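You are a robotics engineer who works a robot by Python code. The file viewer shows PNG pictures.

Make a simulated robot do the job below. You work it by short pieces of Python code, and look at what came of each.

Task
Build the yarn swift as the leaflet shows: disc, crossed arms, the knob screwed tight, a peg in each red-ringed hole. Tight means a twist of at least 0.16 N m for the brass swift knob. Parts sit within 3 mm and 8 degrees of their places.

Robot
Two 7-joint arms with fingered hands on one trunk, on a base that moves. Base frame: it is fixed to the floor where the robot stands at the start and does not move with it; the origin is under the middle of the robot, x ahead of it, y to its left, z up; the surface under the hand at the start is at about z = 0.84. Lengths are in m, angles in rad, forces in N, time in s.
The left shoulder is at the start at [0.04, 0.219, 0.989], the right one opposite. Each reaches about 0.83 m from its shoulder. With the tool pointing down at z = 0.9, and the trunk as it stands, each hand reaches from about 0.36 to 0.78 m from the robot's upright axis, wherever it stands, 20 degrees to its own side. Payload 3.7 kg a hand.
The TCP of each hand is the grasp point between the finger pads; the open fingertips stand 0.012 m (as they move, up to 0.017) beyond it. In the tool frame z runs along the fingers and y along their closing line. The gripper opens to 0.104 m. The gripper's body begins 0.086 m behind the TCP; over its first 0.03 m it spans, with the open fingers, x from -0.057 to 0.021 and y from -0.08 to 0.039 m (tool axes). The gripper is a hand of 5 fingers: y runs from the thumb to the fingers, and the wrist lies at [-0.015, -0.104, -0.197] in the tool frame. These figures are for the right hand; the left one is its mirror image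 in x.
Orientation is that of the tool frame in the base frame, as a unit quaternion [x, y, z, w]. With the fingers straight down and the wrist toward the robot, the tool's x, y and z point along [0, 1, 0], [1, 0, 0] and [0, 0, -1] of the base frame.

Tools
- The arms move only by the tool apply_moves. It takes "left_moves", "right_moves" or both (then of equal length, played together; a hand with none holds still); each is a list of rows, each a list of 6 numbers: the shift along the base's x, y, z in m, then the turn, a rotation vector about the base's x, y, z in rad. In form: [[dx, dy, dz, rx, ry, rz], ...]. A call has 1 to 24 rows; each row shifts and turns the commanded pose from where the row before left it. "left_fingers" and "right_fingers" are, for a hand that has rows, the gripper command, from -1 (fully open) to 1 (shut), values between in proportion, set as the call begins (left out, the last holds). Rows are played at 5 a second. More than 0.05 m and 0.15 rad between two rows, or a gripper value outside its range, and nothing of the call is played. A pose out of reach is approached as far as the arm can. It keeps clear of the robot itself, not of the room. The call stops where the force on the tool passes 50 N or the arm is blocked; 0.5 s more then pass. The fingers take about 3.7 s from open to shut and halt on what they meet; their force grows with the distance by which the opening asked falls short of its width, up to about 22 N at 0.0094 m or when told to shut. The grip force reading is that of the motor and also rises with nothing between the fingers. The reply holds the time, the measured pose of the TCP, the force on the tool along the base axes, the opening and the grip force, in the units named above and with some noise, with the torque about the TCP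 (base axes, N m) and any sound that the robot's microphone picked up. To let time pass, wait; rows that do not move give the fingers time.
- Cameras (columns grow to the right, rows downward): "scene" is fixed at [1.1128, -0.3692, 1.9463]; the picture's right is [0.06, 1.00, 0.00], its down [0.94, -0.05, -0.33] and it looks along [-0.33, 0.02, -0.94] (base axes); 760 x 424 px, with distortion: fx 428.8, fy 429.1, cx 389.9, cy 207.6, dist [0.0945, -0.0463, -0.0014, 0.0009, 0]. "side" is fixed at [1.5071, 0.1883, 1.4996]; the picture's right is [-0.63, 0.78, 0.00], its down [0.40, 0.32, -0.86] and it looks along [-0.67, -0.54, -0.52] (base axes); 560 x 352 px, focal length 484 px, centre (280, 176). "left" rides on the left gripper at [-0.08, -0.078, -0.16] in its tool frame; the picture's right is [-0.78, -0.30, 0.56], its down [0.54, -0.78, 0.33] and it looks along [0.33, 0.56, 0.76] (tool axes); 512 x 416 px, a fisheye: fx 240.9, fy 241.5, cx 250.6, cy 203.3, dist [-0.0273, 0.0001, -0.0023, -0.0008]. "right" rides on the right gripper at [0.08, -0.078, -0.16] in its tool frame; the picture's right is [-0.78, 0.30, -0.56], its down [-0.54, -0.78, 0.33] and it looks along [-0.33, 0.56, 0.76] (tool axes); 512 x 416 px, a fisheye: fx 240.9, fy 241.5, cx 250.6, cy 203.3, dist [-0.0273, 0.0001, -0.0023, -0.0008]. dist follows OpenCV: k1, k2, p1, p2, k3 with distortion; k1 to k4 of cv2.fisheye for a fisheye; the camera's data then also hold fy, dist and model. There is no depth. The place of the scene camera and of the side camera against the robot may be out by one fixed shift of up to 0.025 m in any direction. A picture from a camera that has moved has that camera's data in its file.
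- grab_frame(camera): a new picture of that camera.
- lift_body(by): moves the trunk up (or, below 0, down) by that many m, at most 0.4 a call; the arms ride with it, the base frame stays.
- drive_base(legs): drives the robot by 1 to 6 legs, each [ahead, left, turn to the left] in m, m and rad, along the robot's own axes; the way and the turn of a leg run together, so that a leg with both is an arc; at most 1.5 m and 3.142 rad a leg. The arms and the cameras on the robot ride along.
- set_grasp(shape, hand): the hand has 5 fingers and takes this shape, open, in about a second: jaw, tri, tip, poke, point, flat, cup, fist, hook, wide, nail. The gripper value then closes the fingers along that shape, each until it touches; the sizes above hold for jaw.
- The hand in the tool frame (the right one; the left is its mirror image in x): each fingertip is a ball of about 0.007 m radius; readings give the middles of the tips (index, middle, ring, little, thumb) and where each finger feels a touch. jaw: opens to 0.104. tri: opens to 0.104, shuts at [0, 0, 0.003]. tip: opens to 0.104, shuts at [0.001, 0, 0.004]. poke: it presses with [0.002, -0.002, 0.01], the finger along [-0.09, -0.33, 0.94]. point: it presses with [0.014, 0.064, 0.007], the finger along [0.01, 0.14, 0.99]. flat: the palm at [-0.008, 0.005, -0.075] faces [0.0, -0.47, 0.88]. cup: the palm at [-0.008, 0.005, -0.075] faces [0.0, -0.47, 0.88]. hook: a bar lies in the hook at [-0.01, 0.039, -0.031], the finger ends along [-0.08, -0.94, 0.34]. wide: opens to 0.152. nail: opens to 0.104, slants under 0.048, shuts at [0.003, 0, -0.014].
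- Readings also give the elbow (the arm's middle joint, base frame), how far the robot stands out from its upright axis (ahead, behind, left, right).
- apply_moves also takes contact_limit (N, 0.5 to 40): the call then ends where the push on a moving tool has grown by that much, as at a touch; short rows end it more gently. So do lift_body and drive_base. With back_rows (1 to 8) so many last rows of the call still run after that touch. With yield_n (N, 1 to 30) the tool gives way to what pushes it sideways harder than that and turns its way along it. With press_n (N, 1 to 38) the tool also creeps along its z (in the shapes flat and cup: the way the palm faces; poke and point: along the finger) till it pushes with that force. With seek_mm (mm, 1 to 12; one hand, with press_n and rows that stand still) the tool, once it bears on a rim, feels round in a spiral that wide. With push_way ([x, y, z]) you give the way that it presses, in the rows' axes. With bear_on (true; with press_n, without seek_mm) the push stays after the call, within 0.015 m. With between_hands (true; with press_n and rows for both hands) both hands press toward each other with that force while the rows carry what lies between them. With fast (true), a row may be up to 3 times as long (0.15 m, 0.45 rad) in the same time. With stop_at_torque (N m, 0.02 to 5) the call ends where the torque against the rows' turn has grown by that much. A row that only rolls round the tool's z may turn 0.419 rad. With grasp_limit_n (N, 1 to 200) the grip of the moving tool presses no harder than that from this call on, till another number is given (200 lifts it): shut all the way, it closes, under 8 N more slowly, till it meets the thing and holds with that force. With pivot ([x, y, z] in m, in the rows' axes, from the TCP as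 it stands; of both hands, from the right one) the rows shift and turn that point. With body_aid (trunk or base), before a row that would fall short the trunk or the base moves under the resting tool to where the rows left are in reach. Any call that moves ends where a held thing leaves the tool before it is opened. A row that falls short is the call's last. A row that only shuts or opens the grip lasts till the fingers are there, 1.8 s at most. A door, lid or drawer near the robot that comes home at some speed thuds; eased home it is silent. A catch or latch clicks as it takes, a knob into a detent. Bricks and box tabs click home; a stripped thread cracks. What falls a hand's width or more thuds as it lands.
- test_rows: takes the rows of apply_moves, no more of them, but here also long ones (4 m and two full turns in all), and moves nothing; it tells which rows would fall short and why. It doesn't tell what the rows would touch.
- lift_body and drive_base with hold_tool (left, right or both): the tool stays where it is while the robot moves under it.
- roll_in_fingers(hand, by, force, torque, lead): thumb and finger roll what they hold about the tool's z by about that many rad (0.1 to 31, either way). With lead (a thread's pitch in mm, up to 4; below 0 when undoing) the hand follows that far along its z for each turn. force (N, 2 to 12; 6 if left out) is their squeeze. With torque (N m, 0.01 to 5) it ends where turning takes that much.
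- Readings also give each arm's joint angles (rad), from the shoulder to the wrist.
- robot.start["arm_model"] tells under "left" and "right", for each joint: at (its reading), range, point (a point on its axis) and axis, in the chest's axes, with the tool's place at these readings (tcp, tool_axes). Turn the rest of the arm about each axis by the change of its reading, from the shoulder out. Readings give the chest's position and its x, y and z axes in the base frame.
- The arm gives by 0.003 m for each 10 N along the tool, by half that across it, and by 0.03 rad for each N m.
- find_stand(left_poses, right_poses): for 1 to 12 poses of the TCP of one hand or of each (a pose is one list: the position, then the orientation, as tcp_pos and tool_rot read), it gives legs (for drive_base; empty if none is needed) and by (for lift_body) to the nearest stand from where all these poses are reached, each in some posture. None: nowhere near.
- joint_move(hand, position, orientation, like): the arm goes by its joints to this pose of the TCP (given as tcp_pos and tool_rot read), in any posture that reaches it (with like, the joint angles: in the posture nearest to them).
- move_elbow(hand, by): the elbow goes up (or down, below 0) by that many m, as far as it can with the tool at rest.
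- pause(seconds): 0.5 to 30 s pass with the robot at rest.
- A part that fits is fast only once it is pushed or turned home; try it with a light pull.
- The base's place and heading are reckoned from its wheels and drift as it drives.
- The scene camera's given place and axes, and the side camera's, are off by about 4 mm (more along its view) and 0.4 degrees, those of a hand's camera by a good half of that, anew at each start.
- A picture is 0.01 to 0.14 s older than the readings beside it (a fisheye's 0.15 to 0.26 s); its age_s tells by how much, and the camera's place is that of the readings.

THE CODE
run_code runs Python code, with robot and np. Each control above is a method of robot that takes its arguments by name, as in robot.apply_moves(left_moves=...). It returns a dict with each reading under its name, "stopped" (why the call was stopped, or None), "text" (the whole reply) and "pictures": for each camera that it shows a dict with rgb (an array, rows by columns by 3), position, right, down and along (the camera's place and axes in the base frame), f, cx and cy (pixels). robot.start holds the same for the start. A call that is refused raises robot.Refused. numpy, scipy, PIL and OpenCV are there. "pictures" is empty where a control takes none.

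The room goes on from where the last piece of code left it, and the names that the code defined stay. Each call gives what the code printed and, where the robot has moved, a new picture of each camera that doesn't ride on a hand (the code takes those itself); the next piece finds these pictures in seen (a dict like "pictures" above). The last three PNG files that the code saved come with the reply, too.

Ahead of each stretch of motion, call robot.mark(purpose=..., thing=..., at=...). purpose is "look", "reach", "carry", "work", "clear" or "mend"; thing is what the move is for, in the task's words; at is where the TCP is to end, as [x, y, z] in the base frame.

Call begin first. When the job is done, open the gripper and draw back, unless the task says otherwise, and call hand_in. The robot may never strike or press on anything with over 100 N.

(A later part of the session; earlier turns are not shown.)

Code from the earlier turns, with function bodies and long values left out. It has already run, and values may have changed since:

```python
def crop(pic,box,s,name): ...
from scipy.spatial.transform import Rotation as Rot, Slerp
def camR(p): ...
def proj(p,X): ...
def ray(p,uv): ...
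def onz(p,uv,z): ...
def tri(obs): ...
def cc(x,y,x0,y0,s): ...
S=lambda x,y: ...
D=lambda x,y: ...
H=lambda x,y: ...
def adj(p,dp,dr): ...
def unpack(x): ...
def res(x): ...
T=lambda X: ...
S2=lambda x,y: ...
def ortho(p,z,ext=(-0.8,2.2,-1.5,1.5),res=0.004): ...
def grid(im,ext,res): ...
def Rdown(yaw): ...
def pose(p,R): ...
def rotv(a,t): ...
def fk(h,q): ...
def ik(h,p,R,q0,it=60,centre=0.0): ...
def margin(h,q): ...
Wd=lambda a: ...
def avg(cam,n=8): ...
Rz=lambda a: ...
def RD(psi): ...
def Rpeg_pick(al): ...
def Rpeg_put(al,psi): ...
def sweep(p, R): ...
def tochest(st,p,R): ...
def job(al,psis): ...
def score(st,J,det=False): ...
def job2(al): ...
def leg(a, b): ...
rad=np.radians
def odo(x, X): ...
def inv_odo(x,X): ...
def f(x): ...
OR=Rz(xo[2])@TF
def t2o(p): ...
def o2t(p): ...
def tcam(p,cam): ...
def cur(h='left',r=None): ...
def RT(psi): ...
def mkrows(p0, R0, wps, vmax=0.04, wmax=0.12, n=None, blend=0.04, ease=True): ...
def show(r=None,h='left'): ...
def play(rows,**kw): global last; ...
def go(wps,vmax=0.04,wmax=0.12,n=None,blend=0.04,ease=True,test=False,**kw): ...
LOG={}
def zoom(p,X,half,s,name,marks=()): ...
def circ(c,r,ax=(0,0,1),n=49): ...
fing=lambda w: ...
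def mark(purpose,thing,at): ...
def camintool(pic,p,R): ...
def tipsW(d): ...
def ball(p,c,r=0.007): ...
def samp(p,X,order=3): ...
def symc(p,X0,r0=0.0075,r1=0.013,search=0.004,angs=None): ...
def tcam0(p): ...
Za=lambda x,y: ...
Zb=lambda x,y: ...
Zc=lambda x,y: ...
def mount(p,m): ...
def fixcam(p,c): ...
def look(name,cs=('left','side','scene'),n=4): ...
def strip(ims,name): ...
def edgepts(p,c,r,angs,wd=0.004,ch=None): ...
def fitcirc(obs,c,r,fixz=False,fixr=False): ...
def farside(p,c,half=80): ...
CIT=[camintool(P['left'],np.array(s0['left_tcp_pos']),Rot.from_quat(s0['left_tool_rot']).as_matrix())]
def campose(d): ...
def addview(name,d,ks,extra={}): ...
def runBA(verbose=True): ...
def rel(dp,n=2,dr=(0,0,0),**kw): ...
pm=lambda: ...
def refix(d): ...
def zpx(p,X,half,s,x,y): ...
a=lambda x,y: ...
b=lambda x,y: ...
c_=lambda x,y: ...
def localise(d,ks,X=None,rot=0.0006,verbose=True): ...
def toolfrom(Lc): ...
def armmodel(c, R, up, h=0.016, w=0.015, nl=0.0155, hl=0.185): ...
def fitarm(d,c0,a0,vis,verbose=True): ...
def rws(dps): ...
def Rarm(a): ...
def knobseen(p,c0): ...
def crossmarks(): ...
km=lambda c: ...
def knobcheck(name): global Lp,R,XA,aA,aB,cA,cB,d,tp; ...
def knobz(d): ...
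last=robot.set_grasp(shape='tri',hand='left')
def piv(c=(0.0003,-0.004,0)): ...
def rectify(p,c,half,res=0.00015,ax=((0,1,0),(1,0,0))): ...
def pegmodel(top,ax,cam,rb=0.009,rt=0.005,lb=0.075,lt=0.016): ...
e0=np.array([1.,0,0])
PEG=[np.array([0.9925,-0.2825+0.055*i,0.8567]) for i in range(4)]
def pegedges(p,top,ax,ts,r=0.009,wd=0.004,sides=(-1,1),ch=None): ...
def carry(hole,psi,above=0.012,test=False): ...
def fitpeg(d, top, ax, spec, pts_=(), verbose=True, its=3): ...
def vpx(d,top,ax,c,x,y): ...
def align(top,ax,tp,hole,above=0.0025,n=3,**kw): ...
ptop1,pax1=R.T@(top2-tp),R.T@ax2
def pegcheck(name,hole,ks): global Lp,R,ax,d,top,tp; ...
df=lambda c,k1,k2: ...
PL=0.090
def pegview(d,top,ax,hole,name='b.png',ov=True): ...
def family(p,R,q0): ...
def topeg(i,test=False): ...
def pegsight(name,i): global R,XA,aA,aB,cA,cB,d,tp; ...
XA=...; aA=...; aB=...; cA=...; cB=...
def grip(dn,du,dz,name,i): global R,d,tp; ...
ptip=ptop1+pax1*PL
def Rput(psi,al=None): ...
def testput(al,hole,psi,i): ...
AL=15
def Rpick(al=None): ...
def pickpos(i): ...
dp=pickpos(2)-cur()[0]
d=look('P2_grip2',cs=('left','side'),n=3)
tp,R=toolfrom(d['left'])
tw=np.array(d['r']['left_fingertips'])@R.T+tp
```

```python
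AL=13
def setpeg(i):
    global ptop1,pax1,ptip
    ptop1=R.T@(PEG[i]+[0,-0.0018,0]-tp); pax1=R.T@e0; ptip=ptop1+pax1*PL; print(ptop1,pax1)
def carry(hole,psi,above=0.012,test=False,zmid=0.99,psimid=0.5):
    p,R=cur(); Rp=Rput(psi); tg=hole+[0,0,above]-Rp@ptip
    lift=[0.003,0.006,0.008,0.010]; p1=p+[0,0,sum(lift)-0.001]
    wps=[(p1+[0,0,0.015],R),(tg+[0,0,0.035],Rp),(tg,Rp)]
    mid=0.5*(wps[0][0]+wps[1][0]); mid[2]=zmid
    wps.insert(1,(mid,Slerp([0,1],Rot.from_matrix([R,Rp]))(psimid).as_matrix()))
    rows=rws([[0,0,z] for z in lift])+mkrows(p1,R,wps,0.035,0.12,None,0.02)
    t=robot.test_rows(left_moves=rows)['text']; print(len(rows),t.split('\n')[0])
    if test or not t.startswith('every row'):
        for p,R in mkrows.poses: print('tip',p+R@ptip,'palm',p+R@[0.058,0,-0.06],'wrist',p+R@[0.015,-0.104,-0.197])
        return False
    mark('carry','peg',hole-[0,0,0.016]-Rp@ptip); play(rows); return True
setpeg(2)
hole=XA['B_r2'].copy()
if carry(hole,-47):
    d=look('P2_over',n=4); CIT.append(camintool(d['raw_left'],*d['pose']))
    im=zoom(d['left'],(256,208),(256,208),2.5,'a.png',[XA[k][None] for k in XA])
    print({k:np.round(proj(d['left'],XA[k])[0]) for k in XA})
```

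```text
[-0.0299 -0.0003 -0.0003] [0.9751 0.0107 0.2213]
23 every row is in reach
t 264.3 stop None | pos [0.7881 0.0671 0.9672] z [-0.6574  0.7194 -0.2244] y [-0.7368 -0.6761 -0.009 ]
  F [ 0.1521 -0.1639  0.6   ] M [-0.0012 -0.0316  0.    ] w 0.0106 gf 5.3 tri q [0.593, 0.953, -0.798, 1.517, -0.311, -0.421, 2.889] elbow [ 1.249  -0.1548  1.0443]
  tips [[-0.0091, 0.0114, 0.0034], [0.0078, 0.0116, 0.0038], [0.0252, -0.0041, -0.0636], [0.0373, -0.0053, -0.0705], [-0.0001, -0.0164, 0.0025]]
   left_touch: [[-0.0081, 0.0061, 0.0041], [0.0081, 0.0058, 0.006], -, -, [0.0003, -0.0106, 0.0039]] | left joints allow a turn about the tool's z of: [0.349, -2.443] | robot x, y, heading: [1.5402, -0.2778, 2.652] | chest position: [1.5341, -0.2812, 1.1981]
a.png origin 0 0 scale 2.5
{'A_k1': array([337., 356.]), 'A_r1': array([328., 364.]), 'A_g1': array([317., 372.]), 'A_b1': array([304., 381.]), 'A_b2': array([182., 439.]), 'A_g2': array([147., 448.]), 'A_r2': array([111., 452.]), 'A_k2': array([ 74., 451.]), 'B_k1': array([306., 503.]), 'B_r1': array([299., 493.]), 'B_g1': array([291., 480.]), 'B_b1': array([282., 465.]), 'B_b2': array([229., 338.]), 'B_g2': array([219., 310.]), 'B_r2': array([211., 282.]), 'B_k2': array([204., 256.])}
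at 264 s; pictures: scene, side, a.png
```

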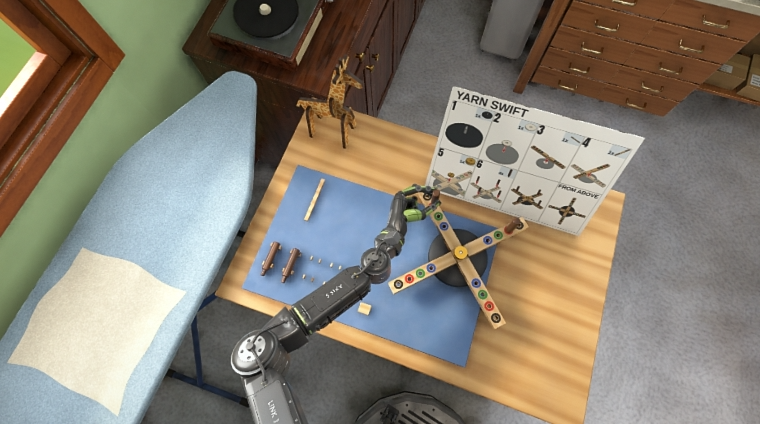

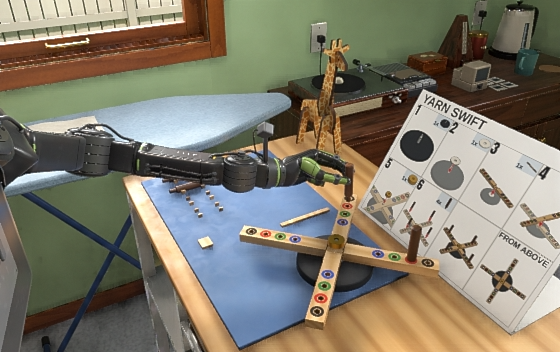

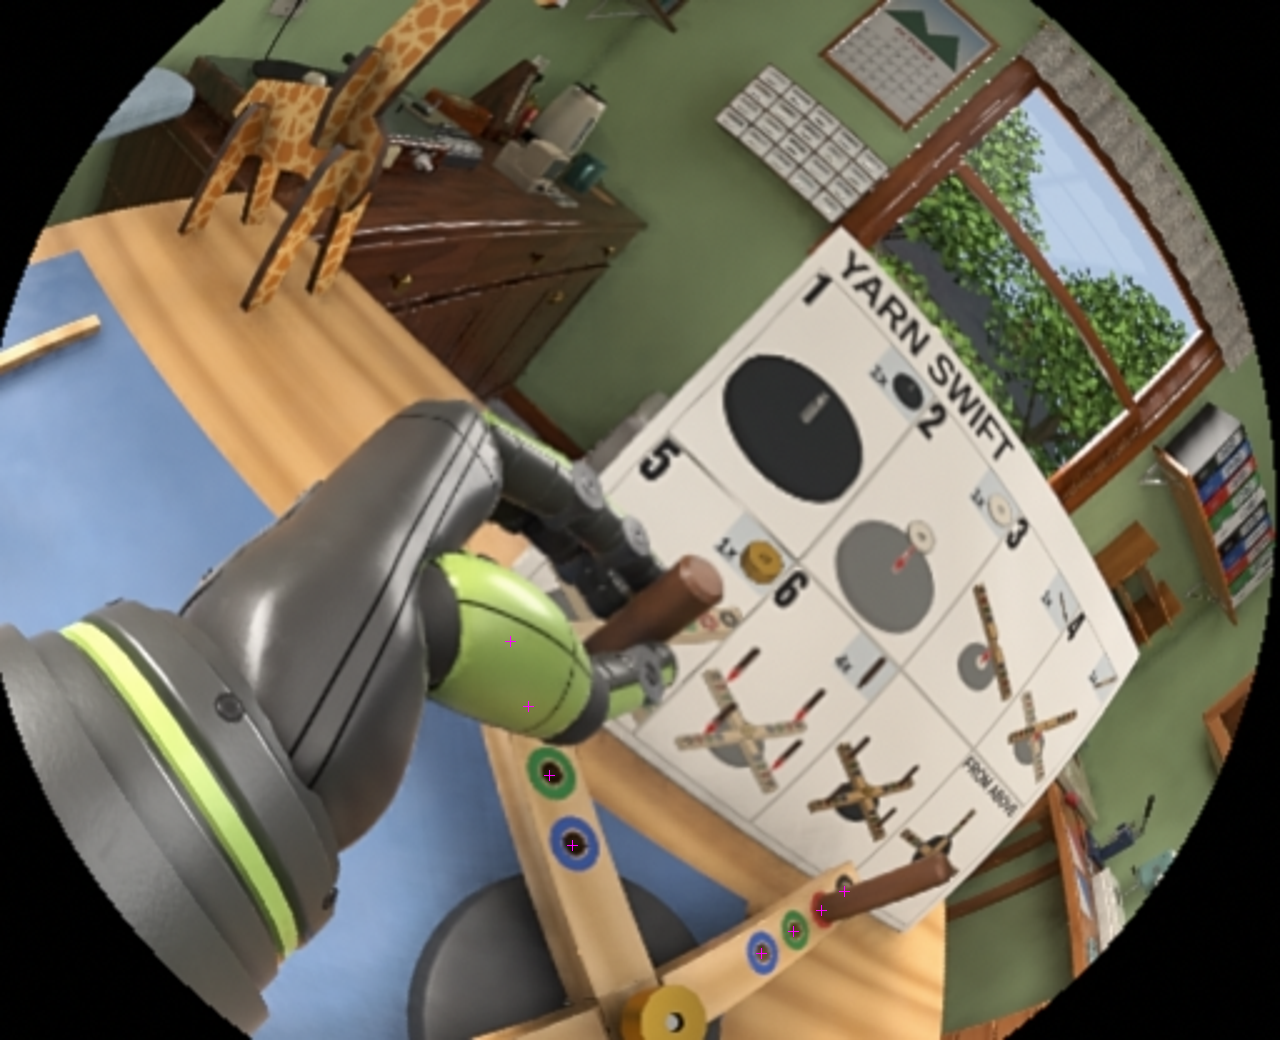

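```python
nr=['k1','g1','b1','k2','g2','b2','r2']
cA,aA=fitarm(d,cA,aA,{'side':nr,'scene':['g1','b1','k2','g2','b2','r2']})
cB,aB=fitarm(d,cB,aB,{'side':['k1','r1','g1','b1','g2','b2'],'scene':['k1','r1','g1','b1','g2','b2']})
XA=crossmarks(); hole=XA['B_r2'].copy(); print(hole)
KS=['B_g2','B_b2','A_b1','A_g1']
Lp=localise(d,KS,XA); tp,R=toolfrom(Lp); top=tp+R@ptop1; ax=R@pax1; print(tp,'pred tip',top+ax*PL-hole,'tilt',np.degrees(ax[:2]))
pegview(d,top,ax,hole);pegview(d,top,ax,hole,'c.png',False)
t1=XA['A_r1']+[0,0,0.074]
strip([zoom(Lp,XA['A_r1']+[0,0,0.035],(40,25),12,None,pegmodel(t1,[0,0,-1.],Lp,lb=0.074)),zoom(Lp,XA['A_r1']+[0,0,0.035],(40,25),12,None)],'a.png')
```

```text
arm centre [0.8812 0.1693 0.8943] yaw 134.77 pitch -0.13 res 0.17 0.06
arm centre [0.8814 0.1691 0.8943] yaw 44.96 pitch 0.01 res 0.11 0.05
[0.7825 0.0704 0.8942]
loc [ 0.69 -0.22 -0.97  0.19 -0.07  0.5 ] res 0.23
[0.7879 0.066  0.966 ] pred tip [0.0012 0.     0.011 ] tilt [ 0.0604 -0.2977]
at 264 s; pictures: b.png, c.png, a.png
```

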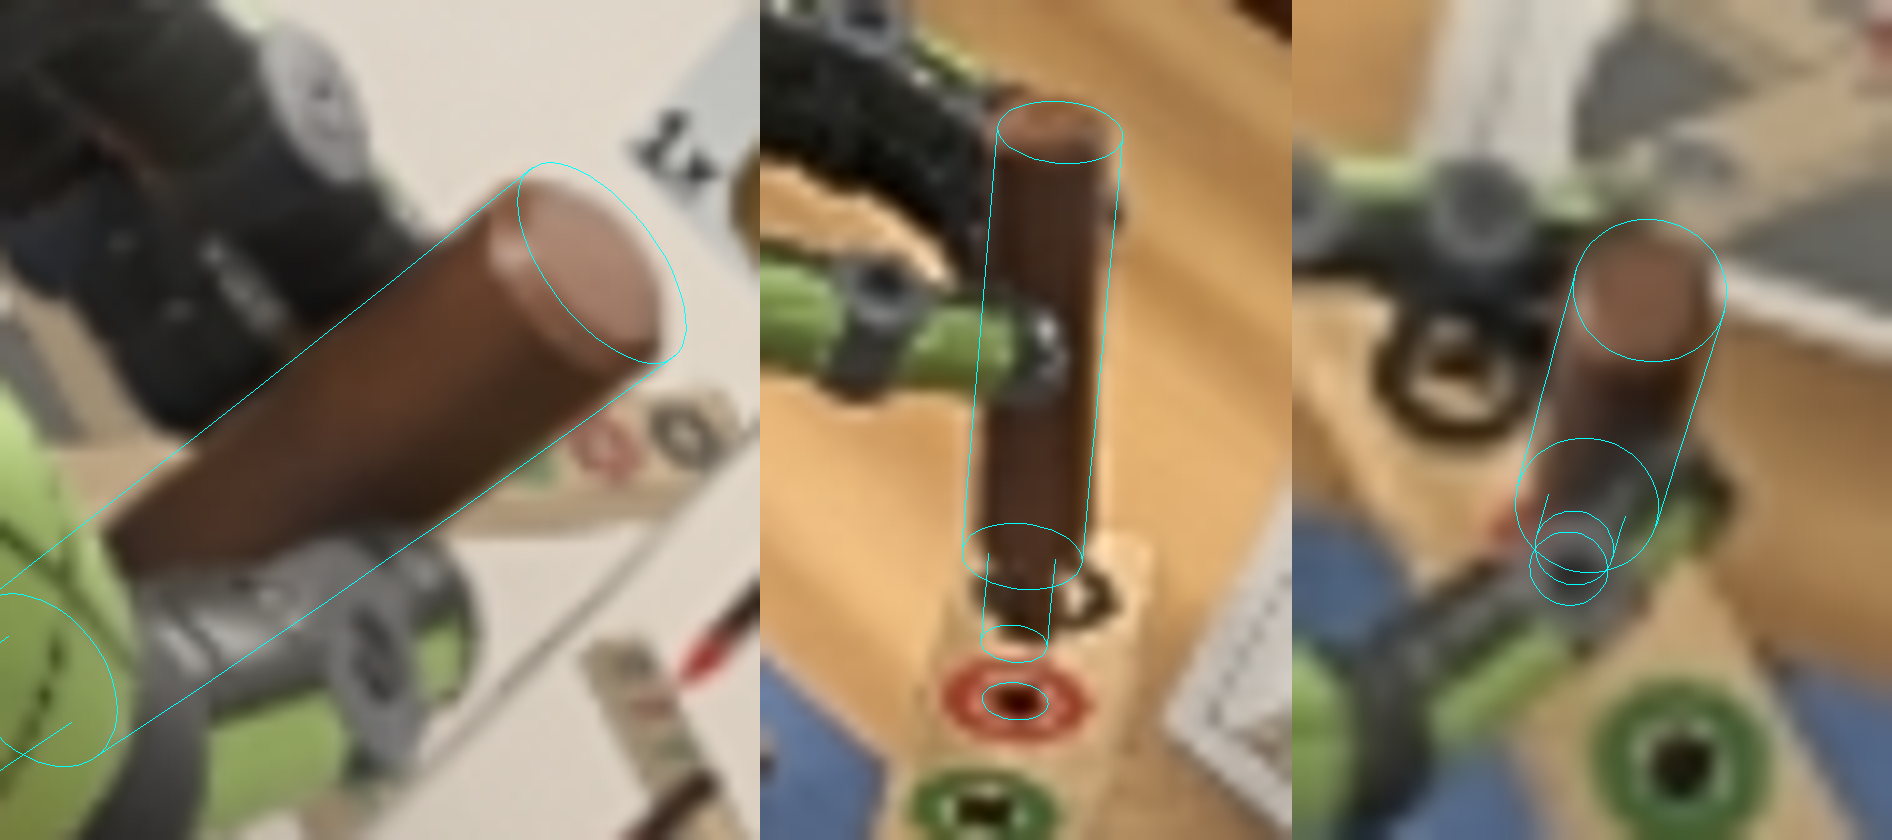

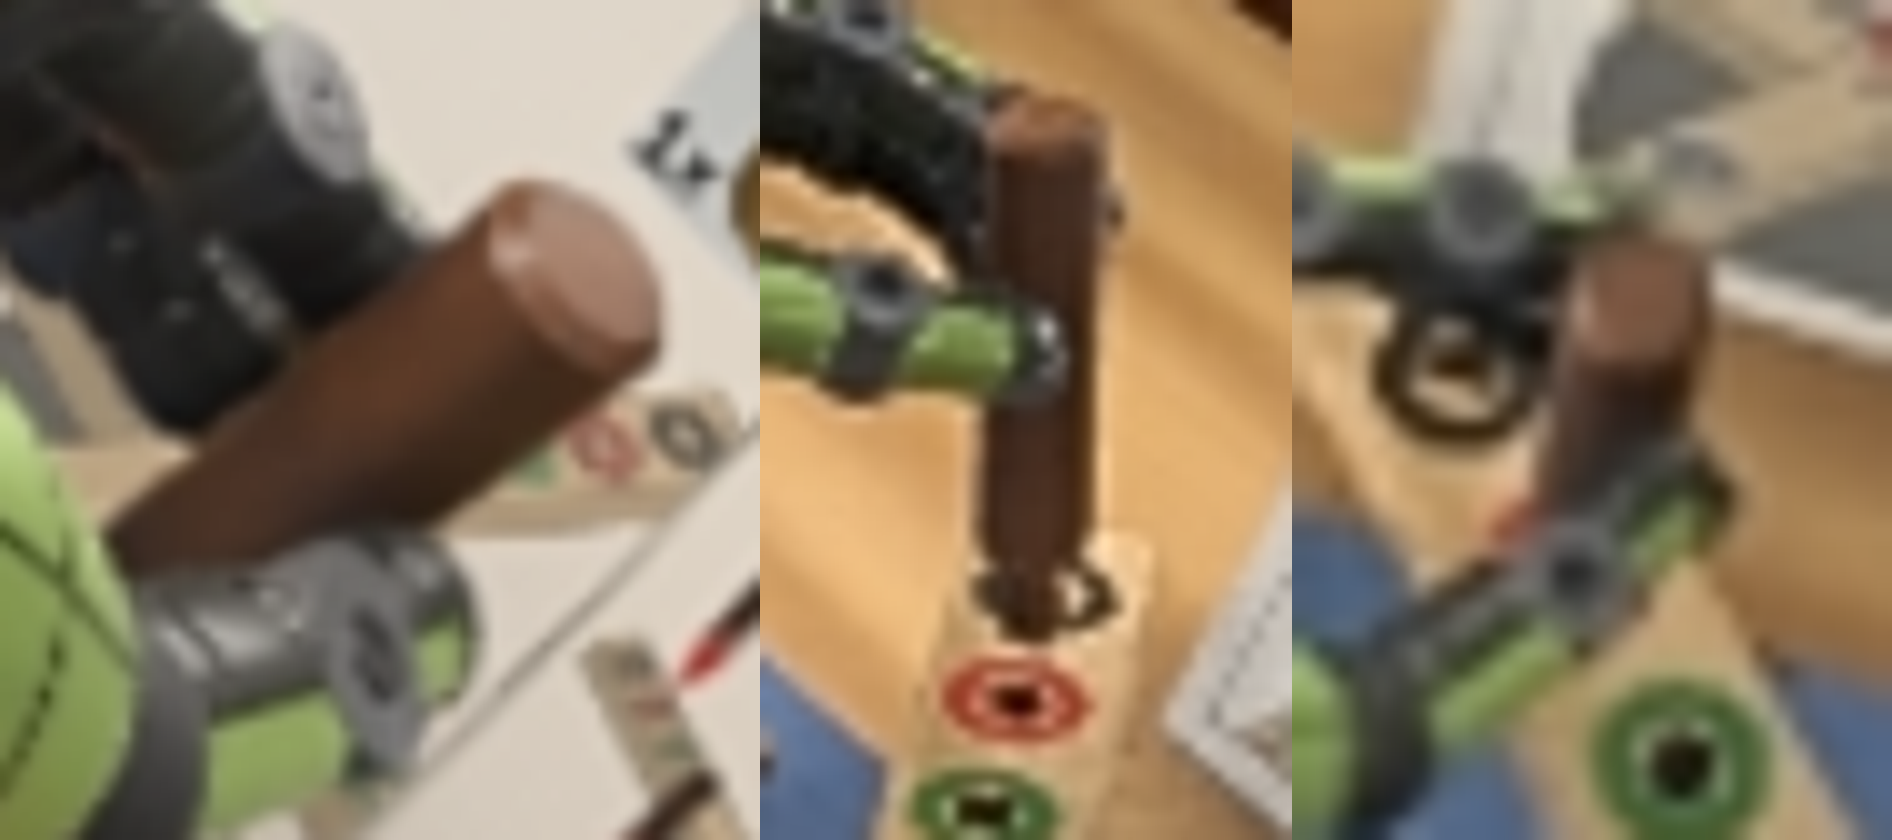

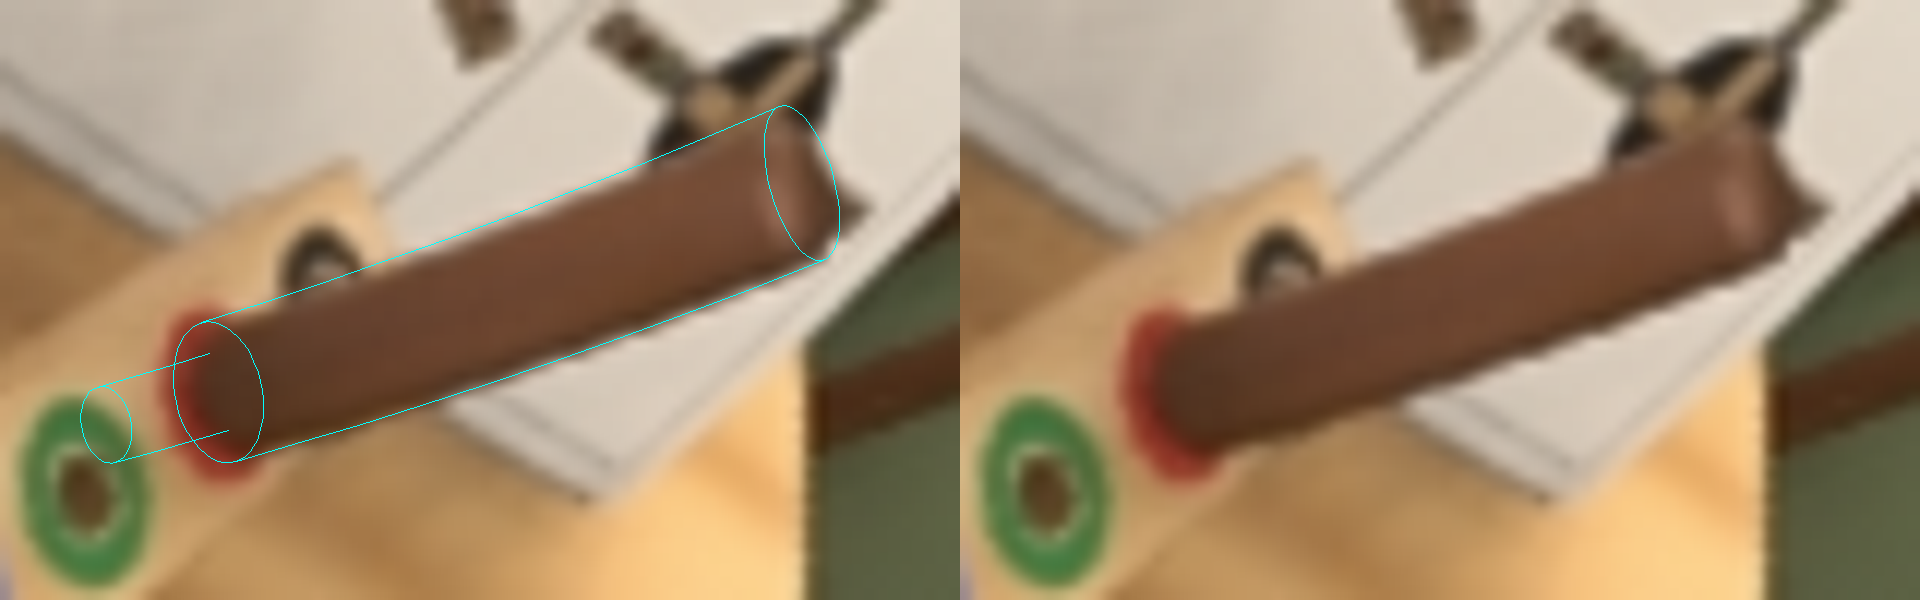

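```python
pp=[('L',0.0,vpx(d,top,ax,'L',587,263),0.25),('side',0.0,vpx(d,top,ax,'side',1046,121),0.25),('scene',0.0,vpx(d,top,ax,'scene',1636,300),0.25)]
for c in ('L','side','scene'):
    e=pegedges(d[c],top,ax,np.arange(0.004,0.074,0.004),0.009,0.0035)
    print(c,'-1',np.round(e[e[:,1]<0,2]*1000,1)); print(c,'+1',np.round(e[e[:,1]>0,2]*1000,1))
spec=[('L',-1,0.004,0.009,0.009),('L',-1,0.048,0.056,0.009),('L',1,0.004,0.024,0.009),('side',1,0.004,0.008,0.0088),('side',1,0.022,0.064,0.0088),('side',-1,0.05,0.068,0.0088),('scene',1,0.004,0.035,0.009)]
top2,ax2=fitpeg(d,top,ax,spec,pp); print(top2+ax2*PL-hole)
pegview(d,top2,ax2,hole)
```

```text
L -1 [-0.2 -0.  -1.5 -0.   0.  -0.2 -3.2  0.1  0.1  0.2  0.9  0.9  1.1  1.4  1.6  1.8 -3.4 -1.7]
L +1 [-0.4 -0.2 -0.4  0.   0.1 -0.1 -0.3 -0.  -3.4  2.3 -0.2  1.2  0.2 -1.   3.4 -2.7 -0.6  1.9]
side -1 [-1.7 -1.3 -0.9  0.9 -2.8 -3.  -3.3 -0.1  3.3  2.4  3.   1.2  1.2  1.6  1.4  1.5  1.5  2.1]
side +1 [-2.  -2.2  1.3 -2.7 -1.9 -1.8 -1.6 -1.4 -1.  -0.8 -0.5 -0.1  0.2  0.4  0.8  1.1  1.2 -0. ]
scene -1 [-0.4 -0.3  0.4  0.6  0.1 -0.3 -0.3 -0.2 -3.2 -3.2 -3.1 -0.8 -1.3 -2.2 -2.6  1.2  1.4  1.7]
scene +1 [-0.9 -0.6 -0.3 -0.5 -0.7 -0.7 -0.6 -0.4 -0.1 -0.   3.2  2.3  1.4  1.4  2.6  1.   0.7  0.2]
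top [0.7856 0.0695 0.9954] tilt deg [-1.87  2.39] tip [0.7827 0.0732 0.9055] +- [0.29 0.19]
[('L', -1, 0.56, 0.01), ('L', -1, 0.06, 0.07), ('L', 1, -0.09, 0.11), ('side', 1, 0.33, 0.1), ('side', 1, -0.27, 0.23), ('side', -1, 0.42, 0.28), ('scene', 1, 0.03, 0.45)]
[0.0002 0.0029 0.0113]
at 264 s; pictures: b.png
```

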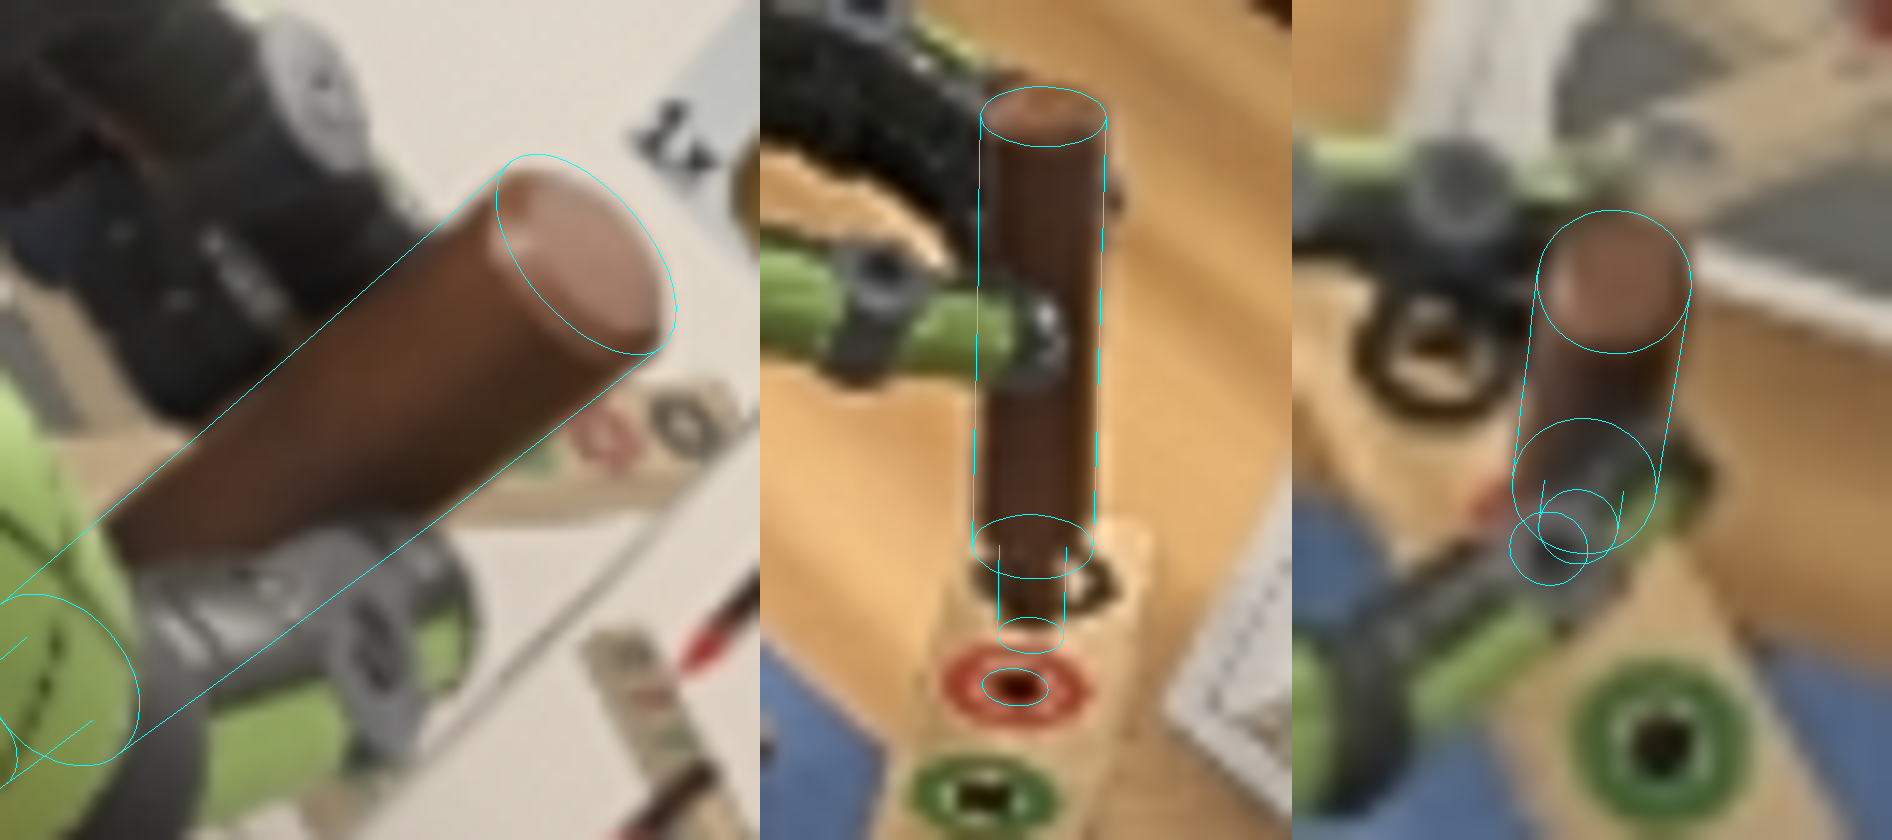

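```python
d1=LOG['P1_over']; tp1,R1=toolfrom(d1['L']); 
pegview(d1,tp1+R1@np.array([-0.0294,-0.0015,-0.001]),R1@np.array([0.943,-0.025,0.333]),XA['A_r1'],'a.png')
spec=[('L',-1,0.004,0.009,0.0087),('L',-1,0.048,0.056,0.0087),('L',1,0.004,0.028,0.0087),('side',1,0.004,0.008,0.0085),('side',1,0.022,0.064,0.0085),('side',-1,0.05,0.068,0.0085),('scene',1,0.004,0.035,0.0087)]
top3,ax3=fitpeg(d,top2,ax2,spec,pp); print(top3+ax3*PL-hole)
for c in ('L','side','scene'): 
    v=top2-d[c]['position']; print(c,v/np.linalg.norm(v))
pegview(d,top3,ax3,hole)
```

```text
top [0.7856 0.0698 0.9955] tilt deg [-2.12  1.79] tip [0.7823 0.0726 0.9057] +- [0.28 0.18]
[('L', -1, -0.02, 0.02), ('L', -1, -0.02, 0.07), ('L', 1, 0.03, 0.16), ('side', 1, 0.4, 0.1), ('side', 1, -0.1, 0.26), ('side', -1, 0.06, 0.26), ('scene', 1, 0.14, 0.37)]
[-0.0002  0.0023  0.0114]
L [-0.8312  0.282  -0.479 ]
side [-0.5428 -0.6794 -0.4938]
scene [-0.3764 -0.0155 -0.9263]
at 264 s; pictures: a.png, b.png
```

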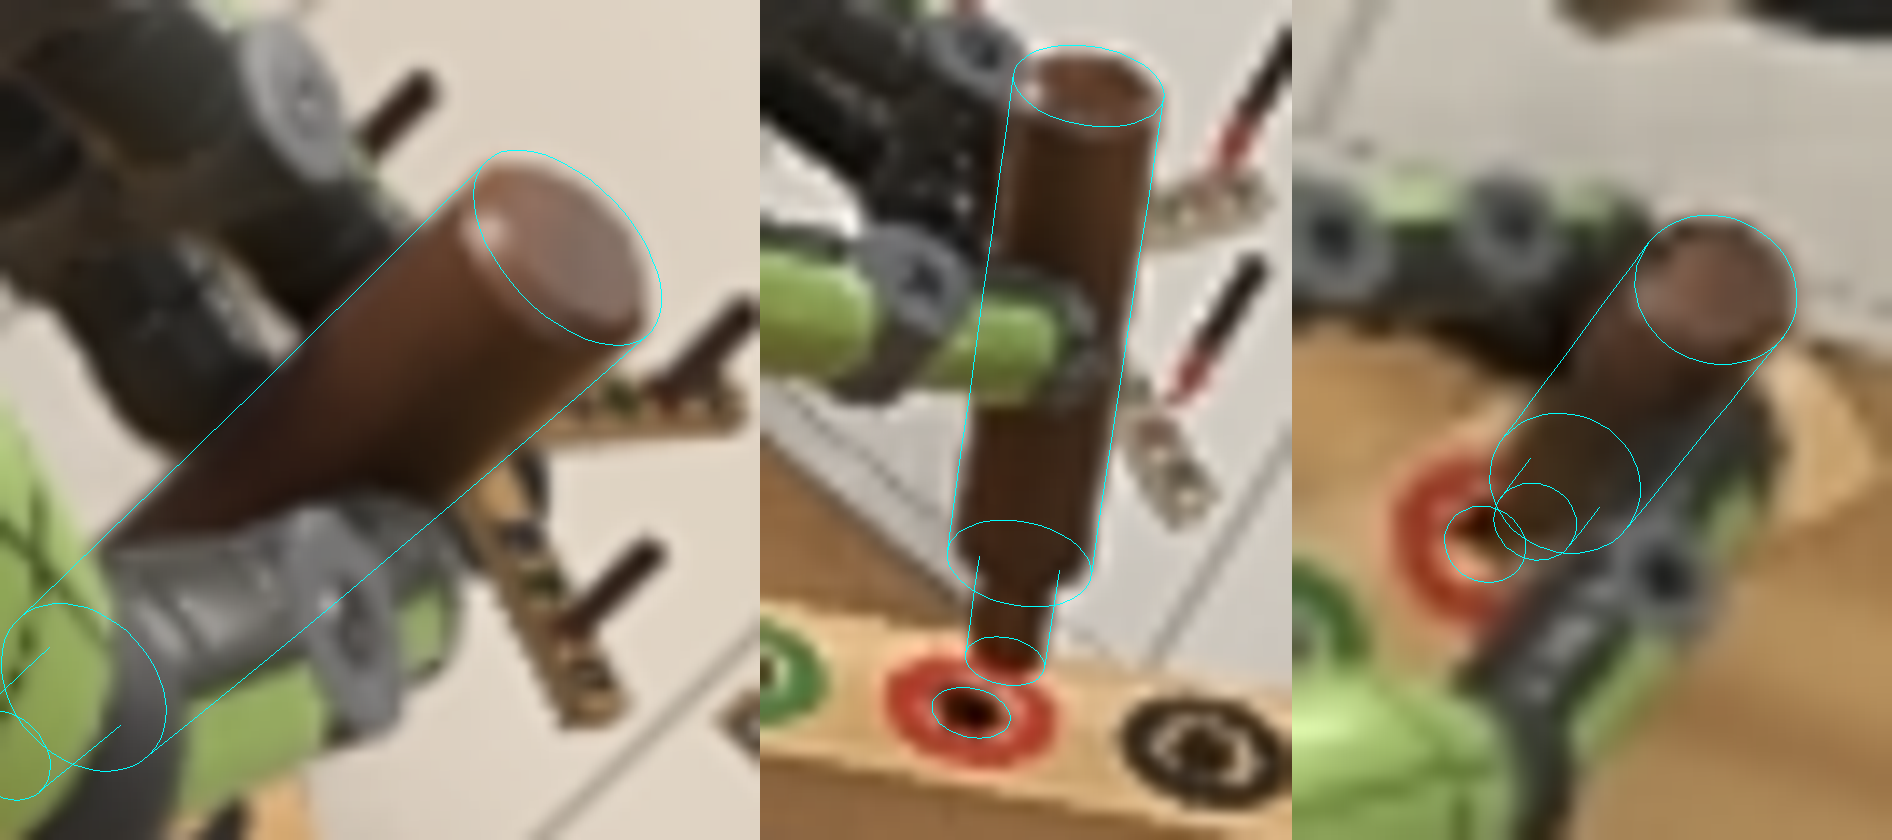

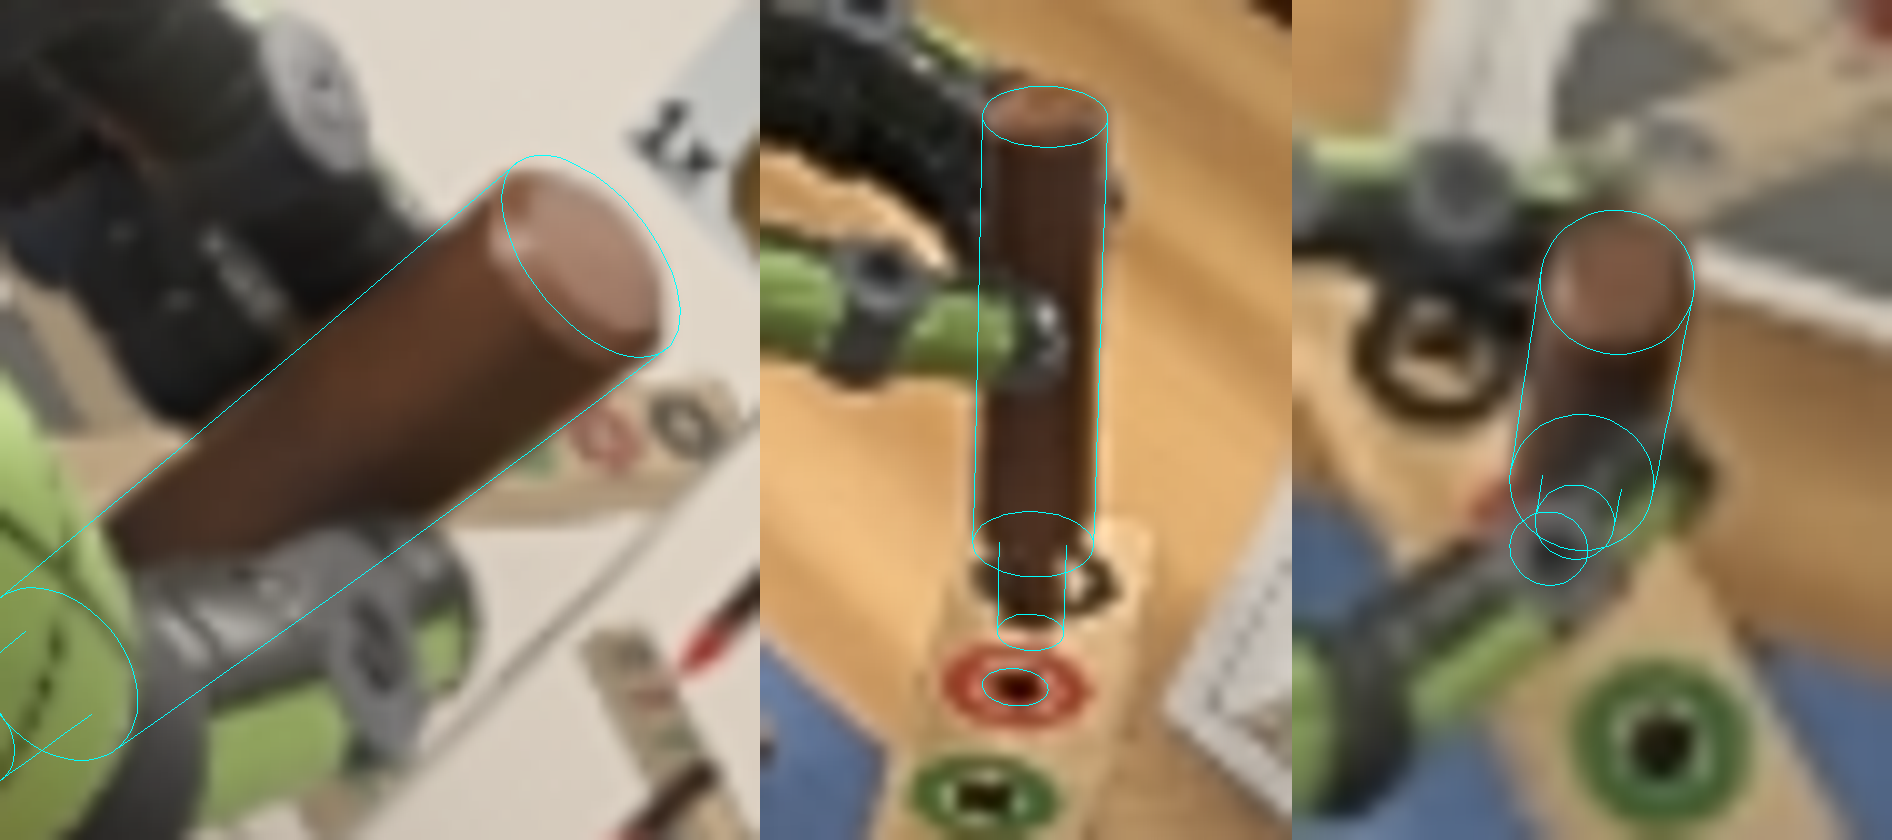

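```python
ptop1,pax1=R.T@(top3-tp),R.T@ax3; ptip=ptop1+pax1*PL; print(ptop1,pax1)
align(top3,ax3,tp,hole+[0.0002,0.0003,0])
pegcheck('P2_near',hole,KS)
top2,ax2=fitpeg(d,top,ax,spec+[('side',1,0.08,0.084,0.0045),('side',-1,0.08,0.084,0.0045)],[]); print(top2+ax2*PL-hole)
```

```text
[-0.0298 -0.0011 -0.0024] [0.9621 0.014  0.2723]
dp [-0.0018 -0.0001 -0.0086] dr [-0.0313 -0.0369 -0.    ]
t 266.1 stop None | pos [0.7864 0.066  0.9581] z [-0.6515  0.7092 -0.2693] y [-0.7351 -0.678  -0.0072]
  F [-0.1241  0.0679  0.8   ] M [0.0164 0.0152 0.    ] w 0.0094 gf 5.1 tri q [0.583, 0.935, -0.775, 1.504, -0.215, -0.424, 2.751] elbow [ 1.2487 -0.1513  1.0383]
  tips [[-0.0093, 0.0105, 0.0052], [0.0078, 0.0116, 0.0038], [0.0252, -0.0041, -0.0636], [0.0373, -0.0053, -0.0705], [0.0006, -0.0164, 0.0027]]
   left_touch: [[-0.0093, 0.006, 0.0036], [0.0083, 0.0076, 0.0057], -, -, [-0.0002, -0.0107, 0.0041]] | left joints allow a turn about the tool's z of: [1.745, -2.443] | robot x, y, heading: [1.5402, -0.2778, 2.652] | chest position: [1.535, -0.2805, 1.1968]
loc [-1.81  2.34 -0.91  0.04  0.04 -0.03] res 4.85
[0.7851 0.0677 0.9562] pred tip [-0.0011  0.0019  0.0013] tilt [-0.2551 -0.0992]
top [0.7833 0.0718 0.9855] tilt deg [ 0.86 -0.14] tip [0.7847 0.0715 0.8956] +- [0.26 0.19]
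[('L', -1, 0.16, 0.04), ('L', -1, 0.26, 0.52), ('L', 1, -0.07, 0.37), ('side', 1, 0.26, 0.14), ('side', 1, -0.02, 0.38), ('side', -1, 0.25, 0.29), ('scene', 1, -0.36, 0.36), ('side', 1, -0.31, 0.03), ('side', -1, 0.07, 0.02)]
[0.0022 0.0012 0.0013]
at 266 s; pictures: scene, side, b.png, c.png
```

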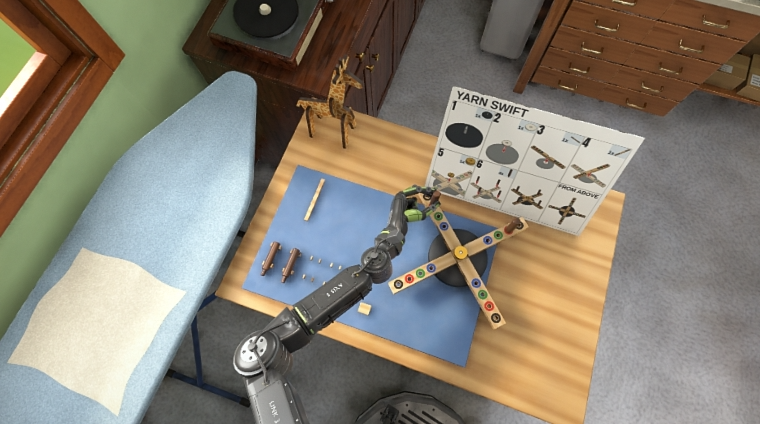

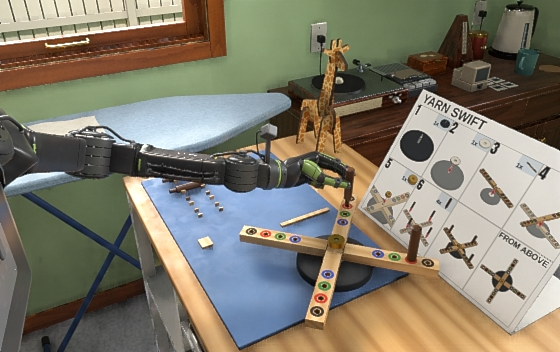

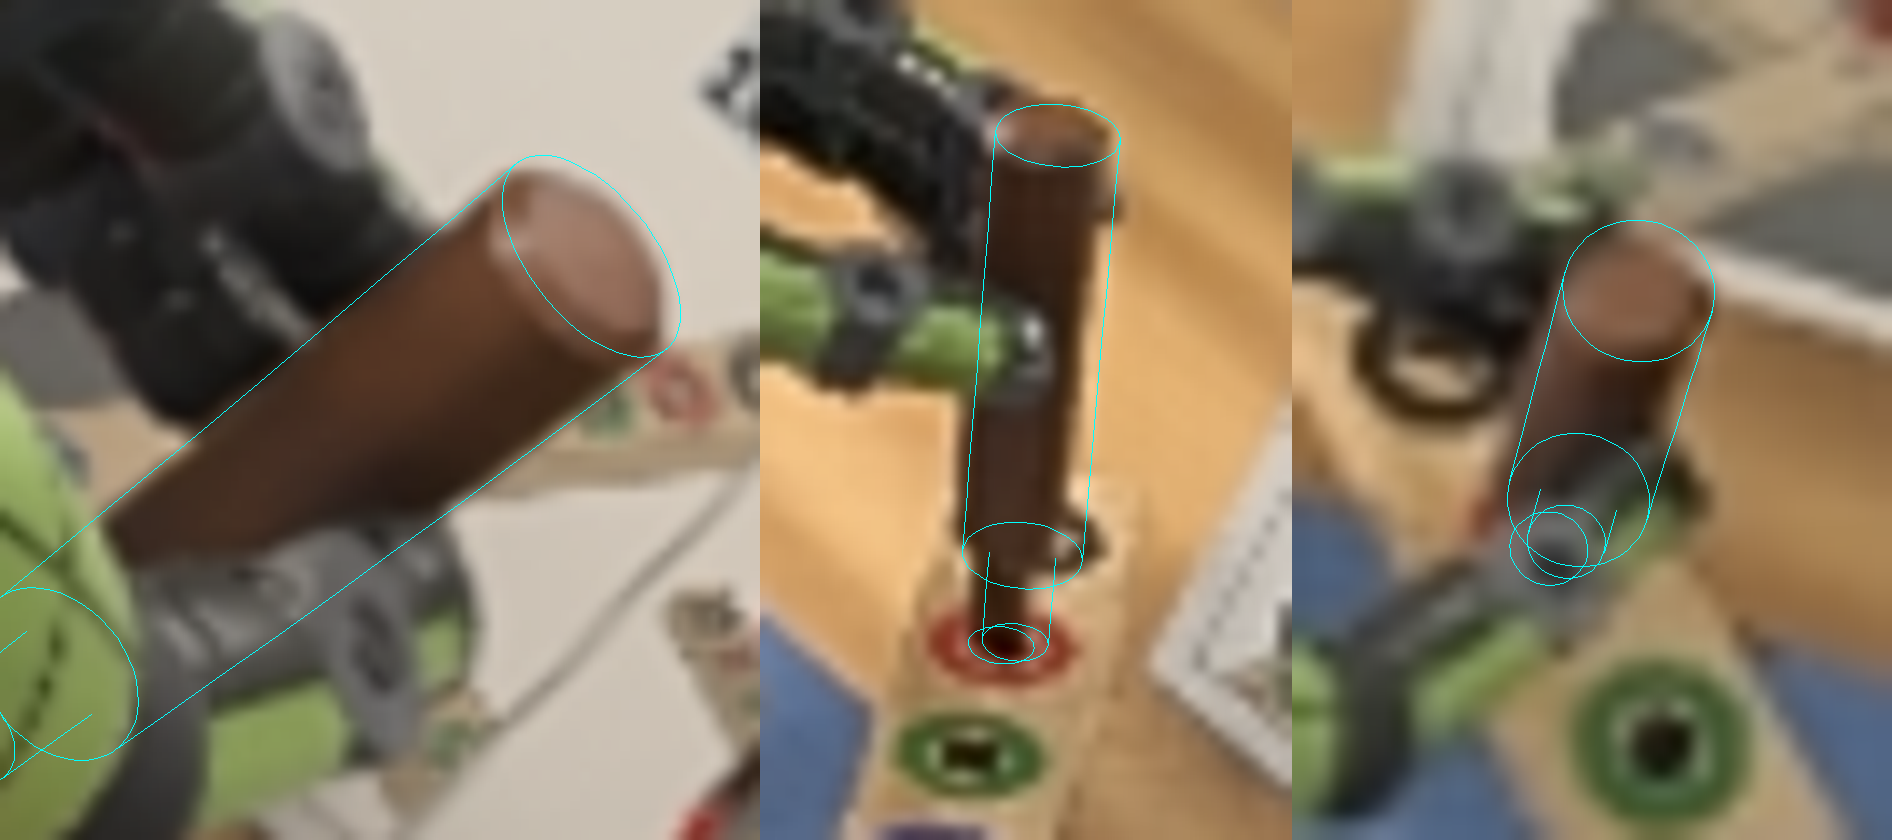

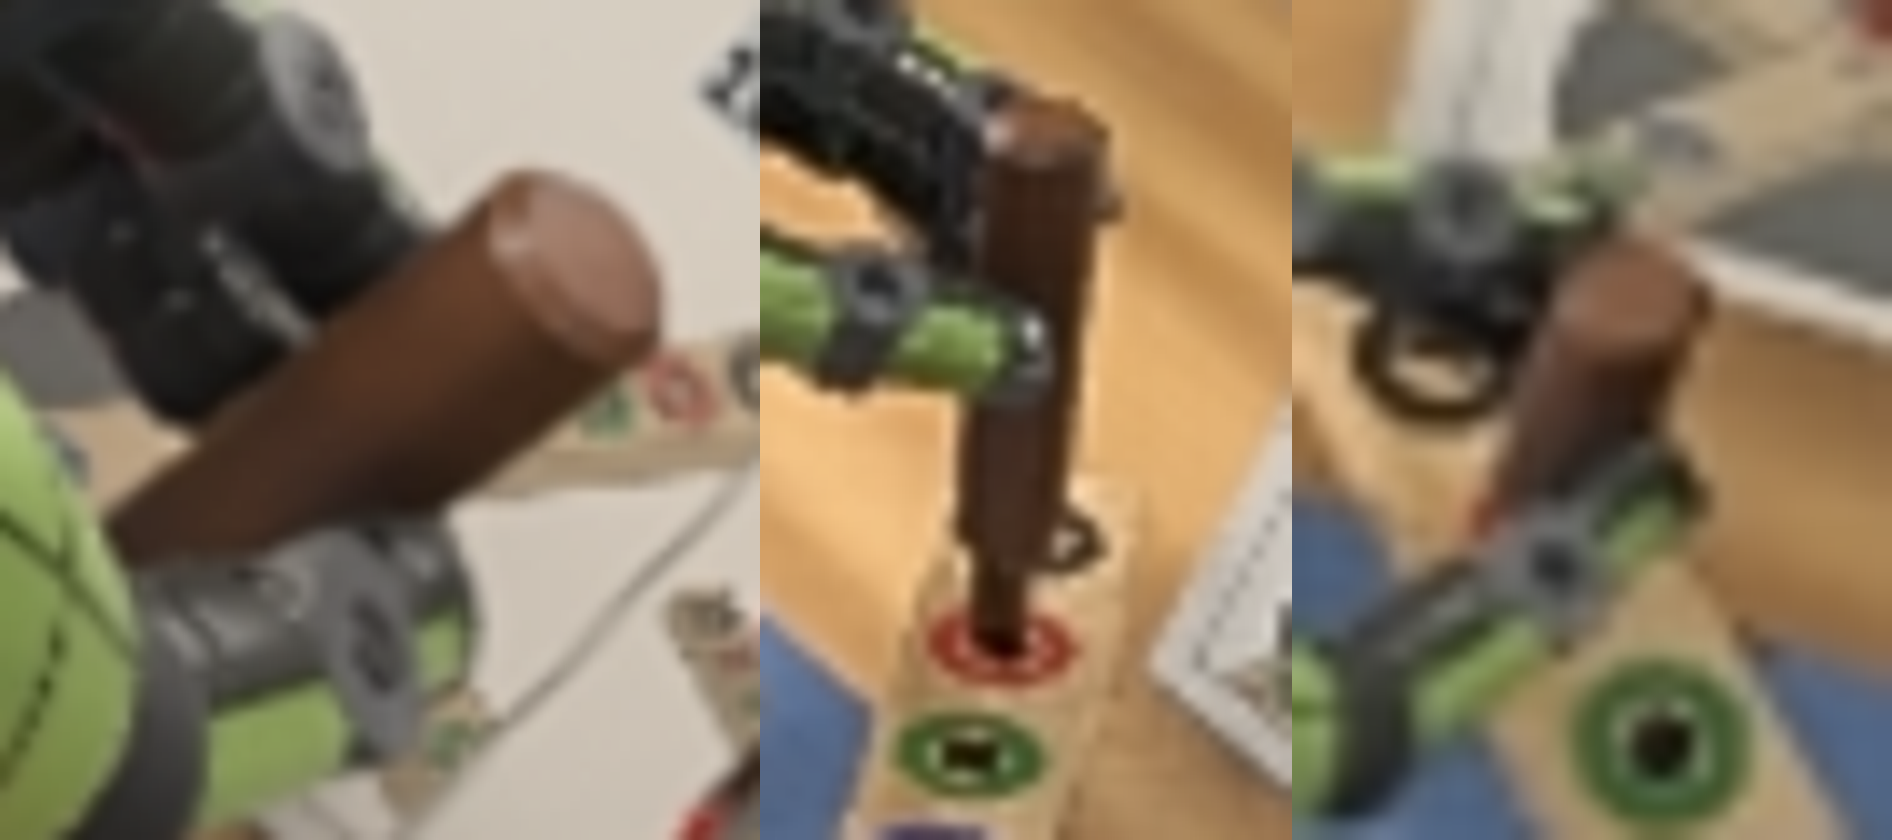

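```python
KS=['B_b2','A_b1','A_g1']
Lp=localise(d,KS,XA); tp,R=toolfrom(Lp); top=tp+R@ptop1; ax=R@pax1; print(tp,'pred tip',top+ax*PL-hole,'tilt',np.degrees(ax[:2]))
spec=[('L',-1,0.004,0.009,0.0087),('L',-1,0.05,0.056,0.0087),('L',1,0.004,0.028,0.0087),('side',1,0.004,0.008,0.0085),('side',1,0.022,0.06,0.0085),('side',-1,0.05,0.064,0.0085),('scene',1,0.004,0.035,0.0087),('side',1,0.08,0.084,0.0043),('side',-1,0.08,0.084,0.0043)]
top2,ax2=fitpeg(d,top,ax,spec,[]); print(top2+ax2*PL-hole)
pegview(d,top,ax,hole)
zoom(Lp,(270,340),(90,70),7,'a.png',[circ(XA[k],0.011) for k in ['B_g2']+KS]);
```

```text
loc [-1.08  1.04  0.27  0.02  0.03  0.02] res 0.07
[0.7858 0.0663 0.9574] pred tip [-0.0004  0.0006  0.0025] tilt [-0.2547 -0.1005]
top [0.7823 0.0712 0.9867] tilt deg [ 1.2  -0.46] tip [0.7842 0.0705 0.8967] +- [0.26 0.21]
[('L', -1, -0.05, 0.04), ('L', -1, -0.02, 0.14), ('L', 1, -0.04, 0.22), ('side', 1, 0.02, 0.07), ('side', 1, -0.15, 0.25), ('side', -1, 0.07, 0.24), ('scene', 1, 0.45, 0.49), ('side', 1, 0.17, 0.03), ('side', -1, 0.06, 0.07)]
[0.0016 0.0001 0.0025]
a.png origin 180 270 scale 7
at 266 s; pictures: b.png, a.png
```

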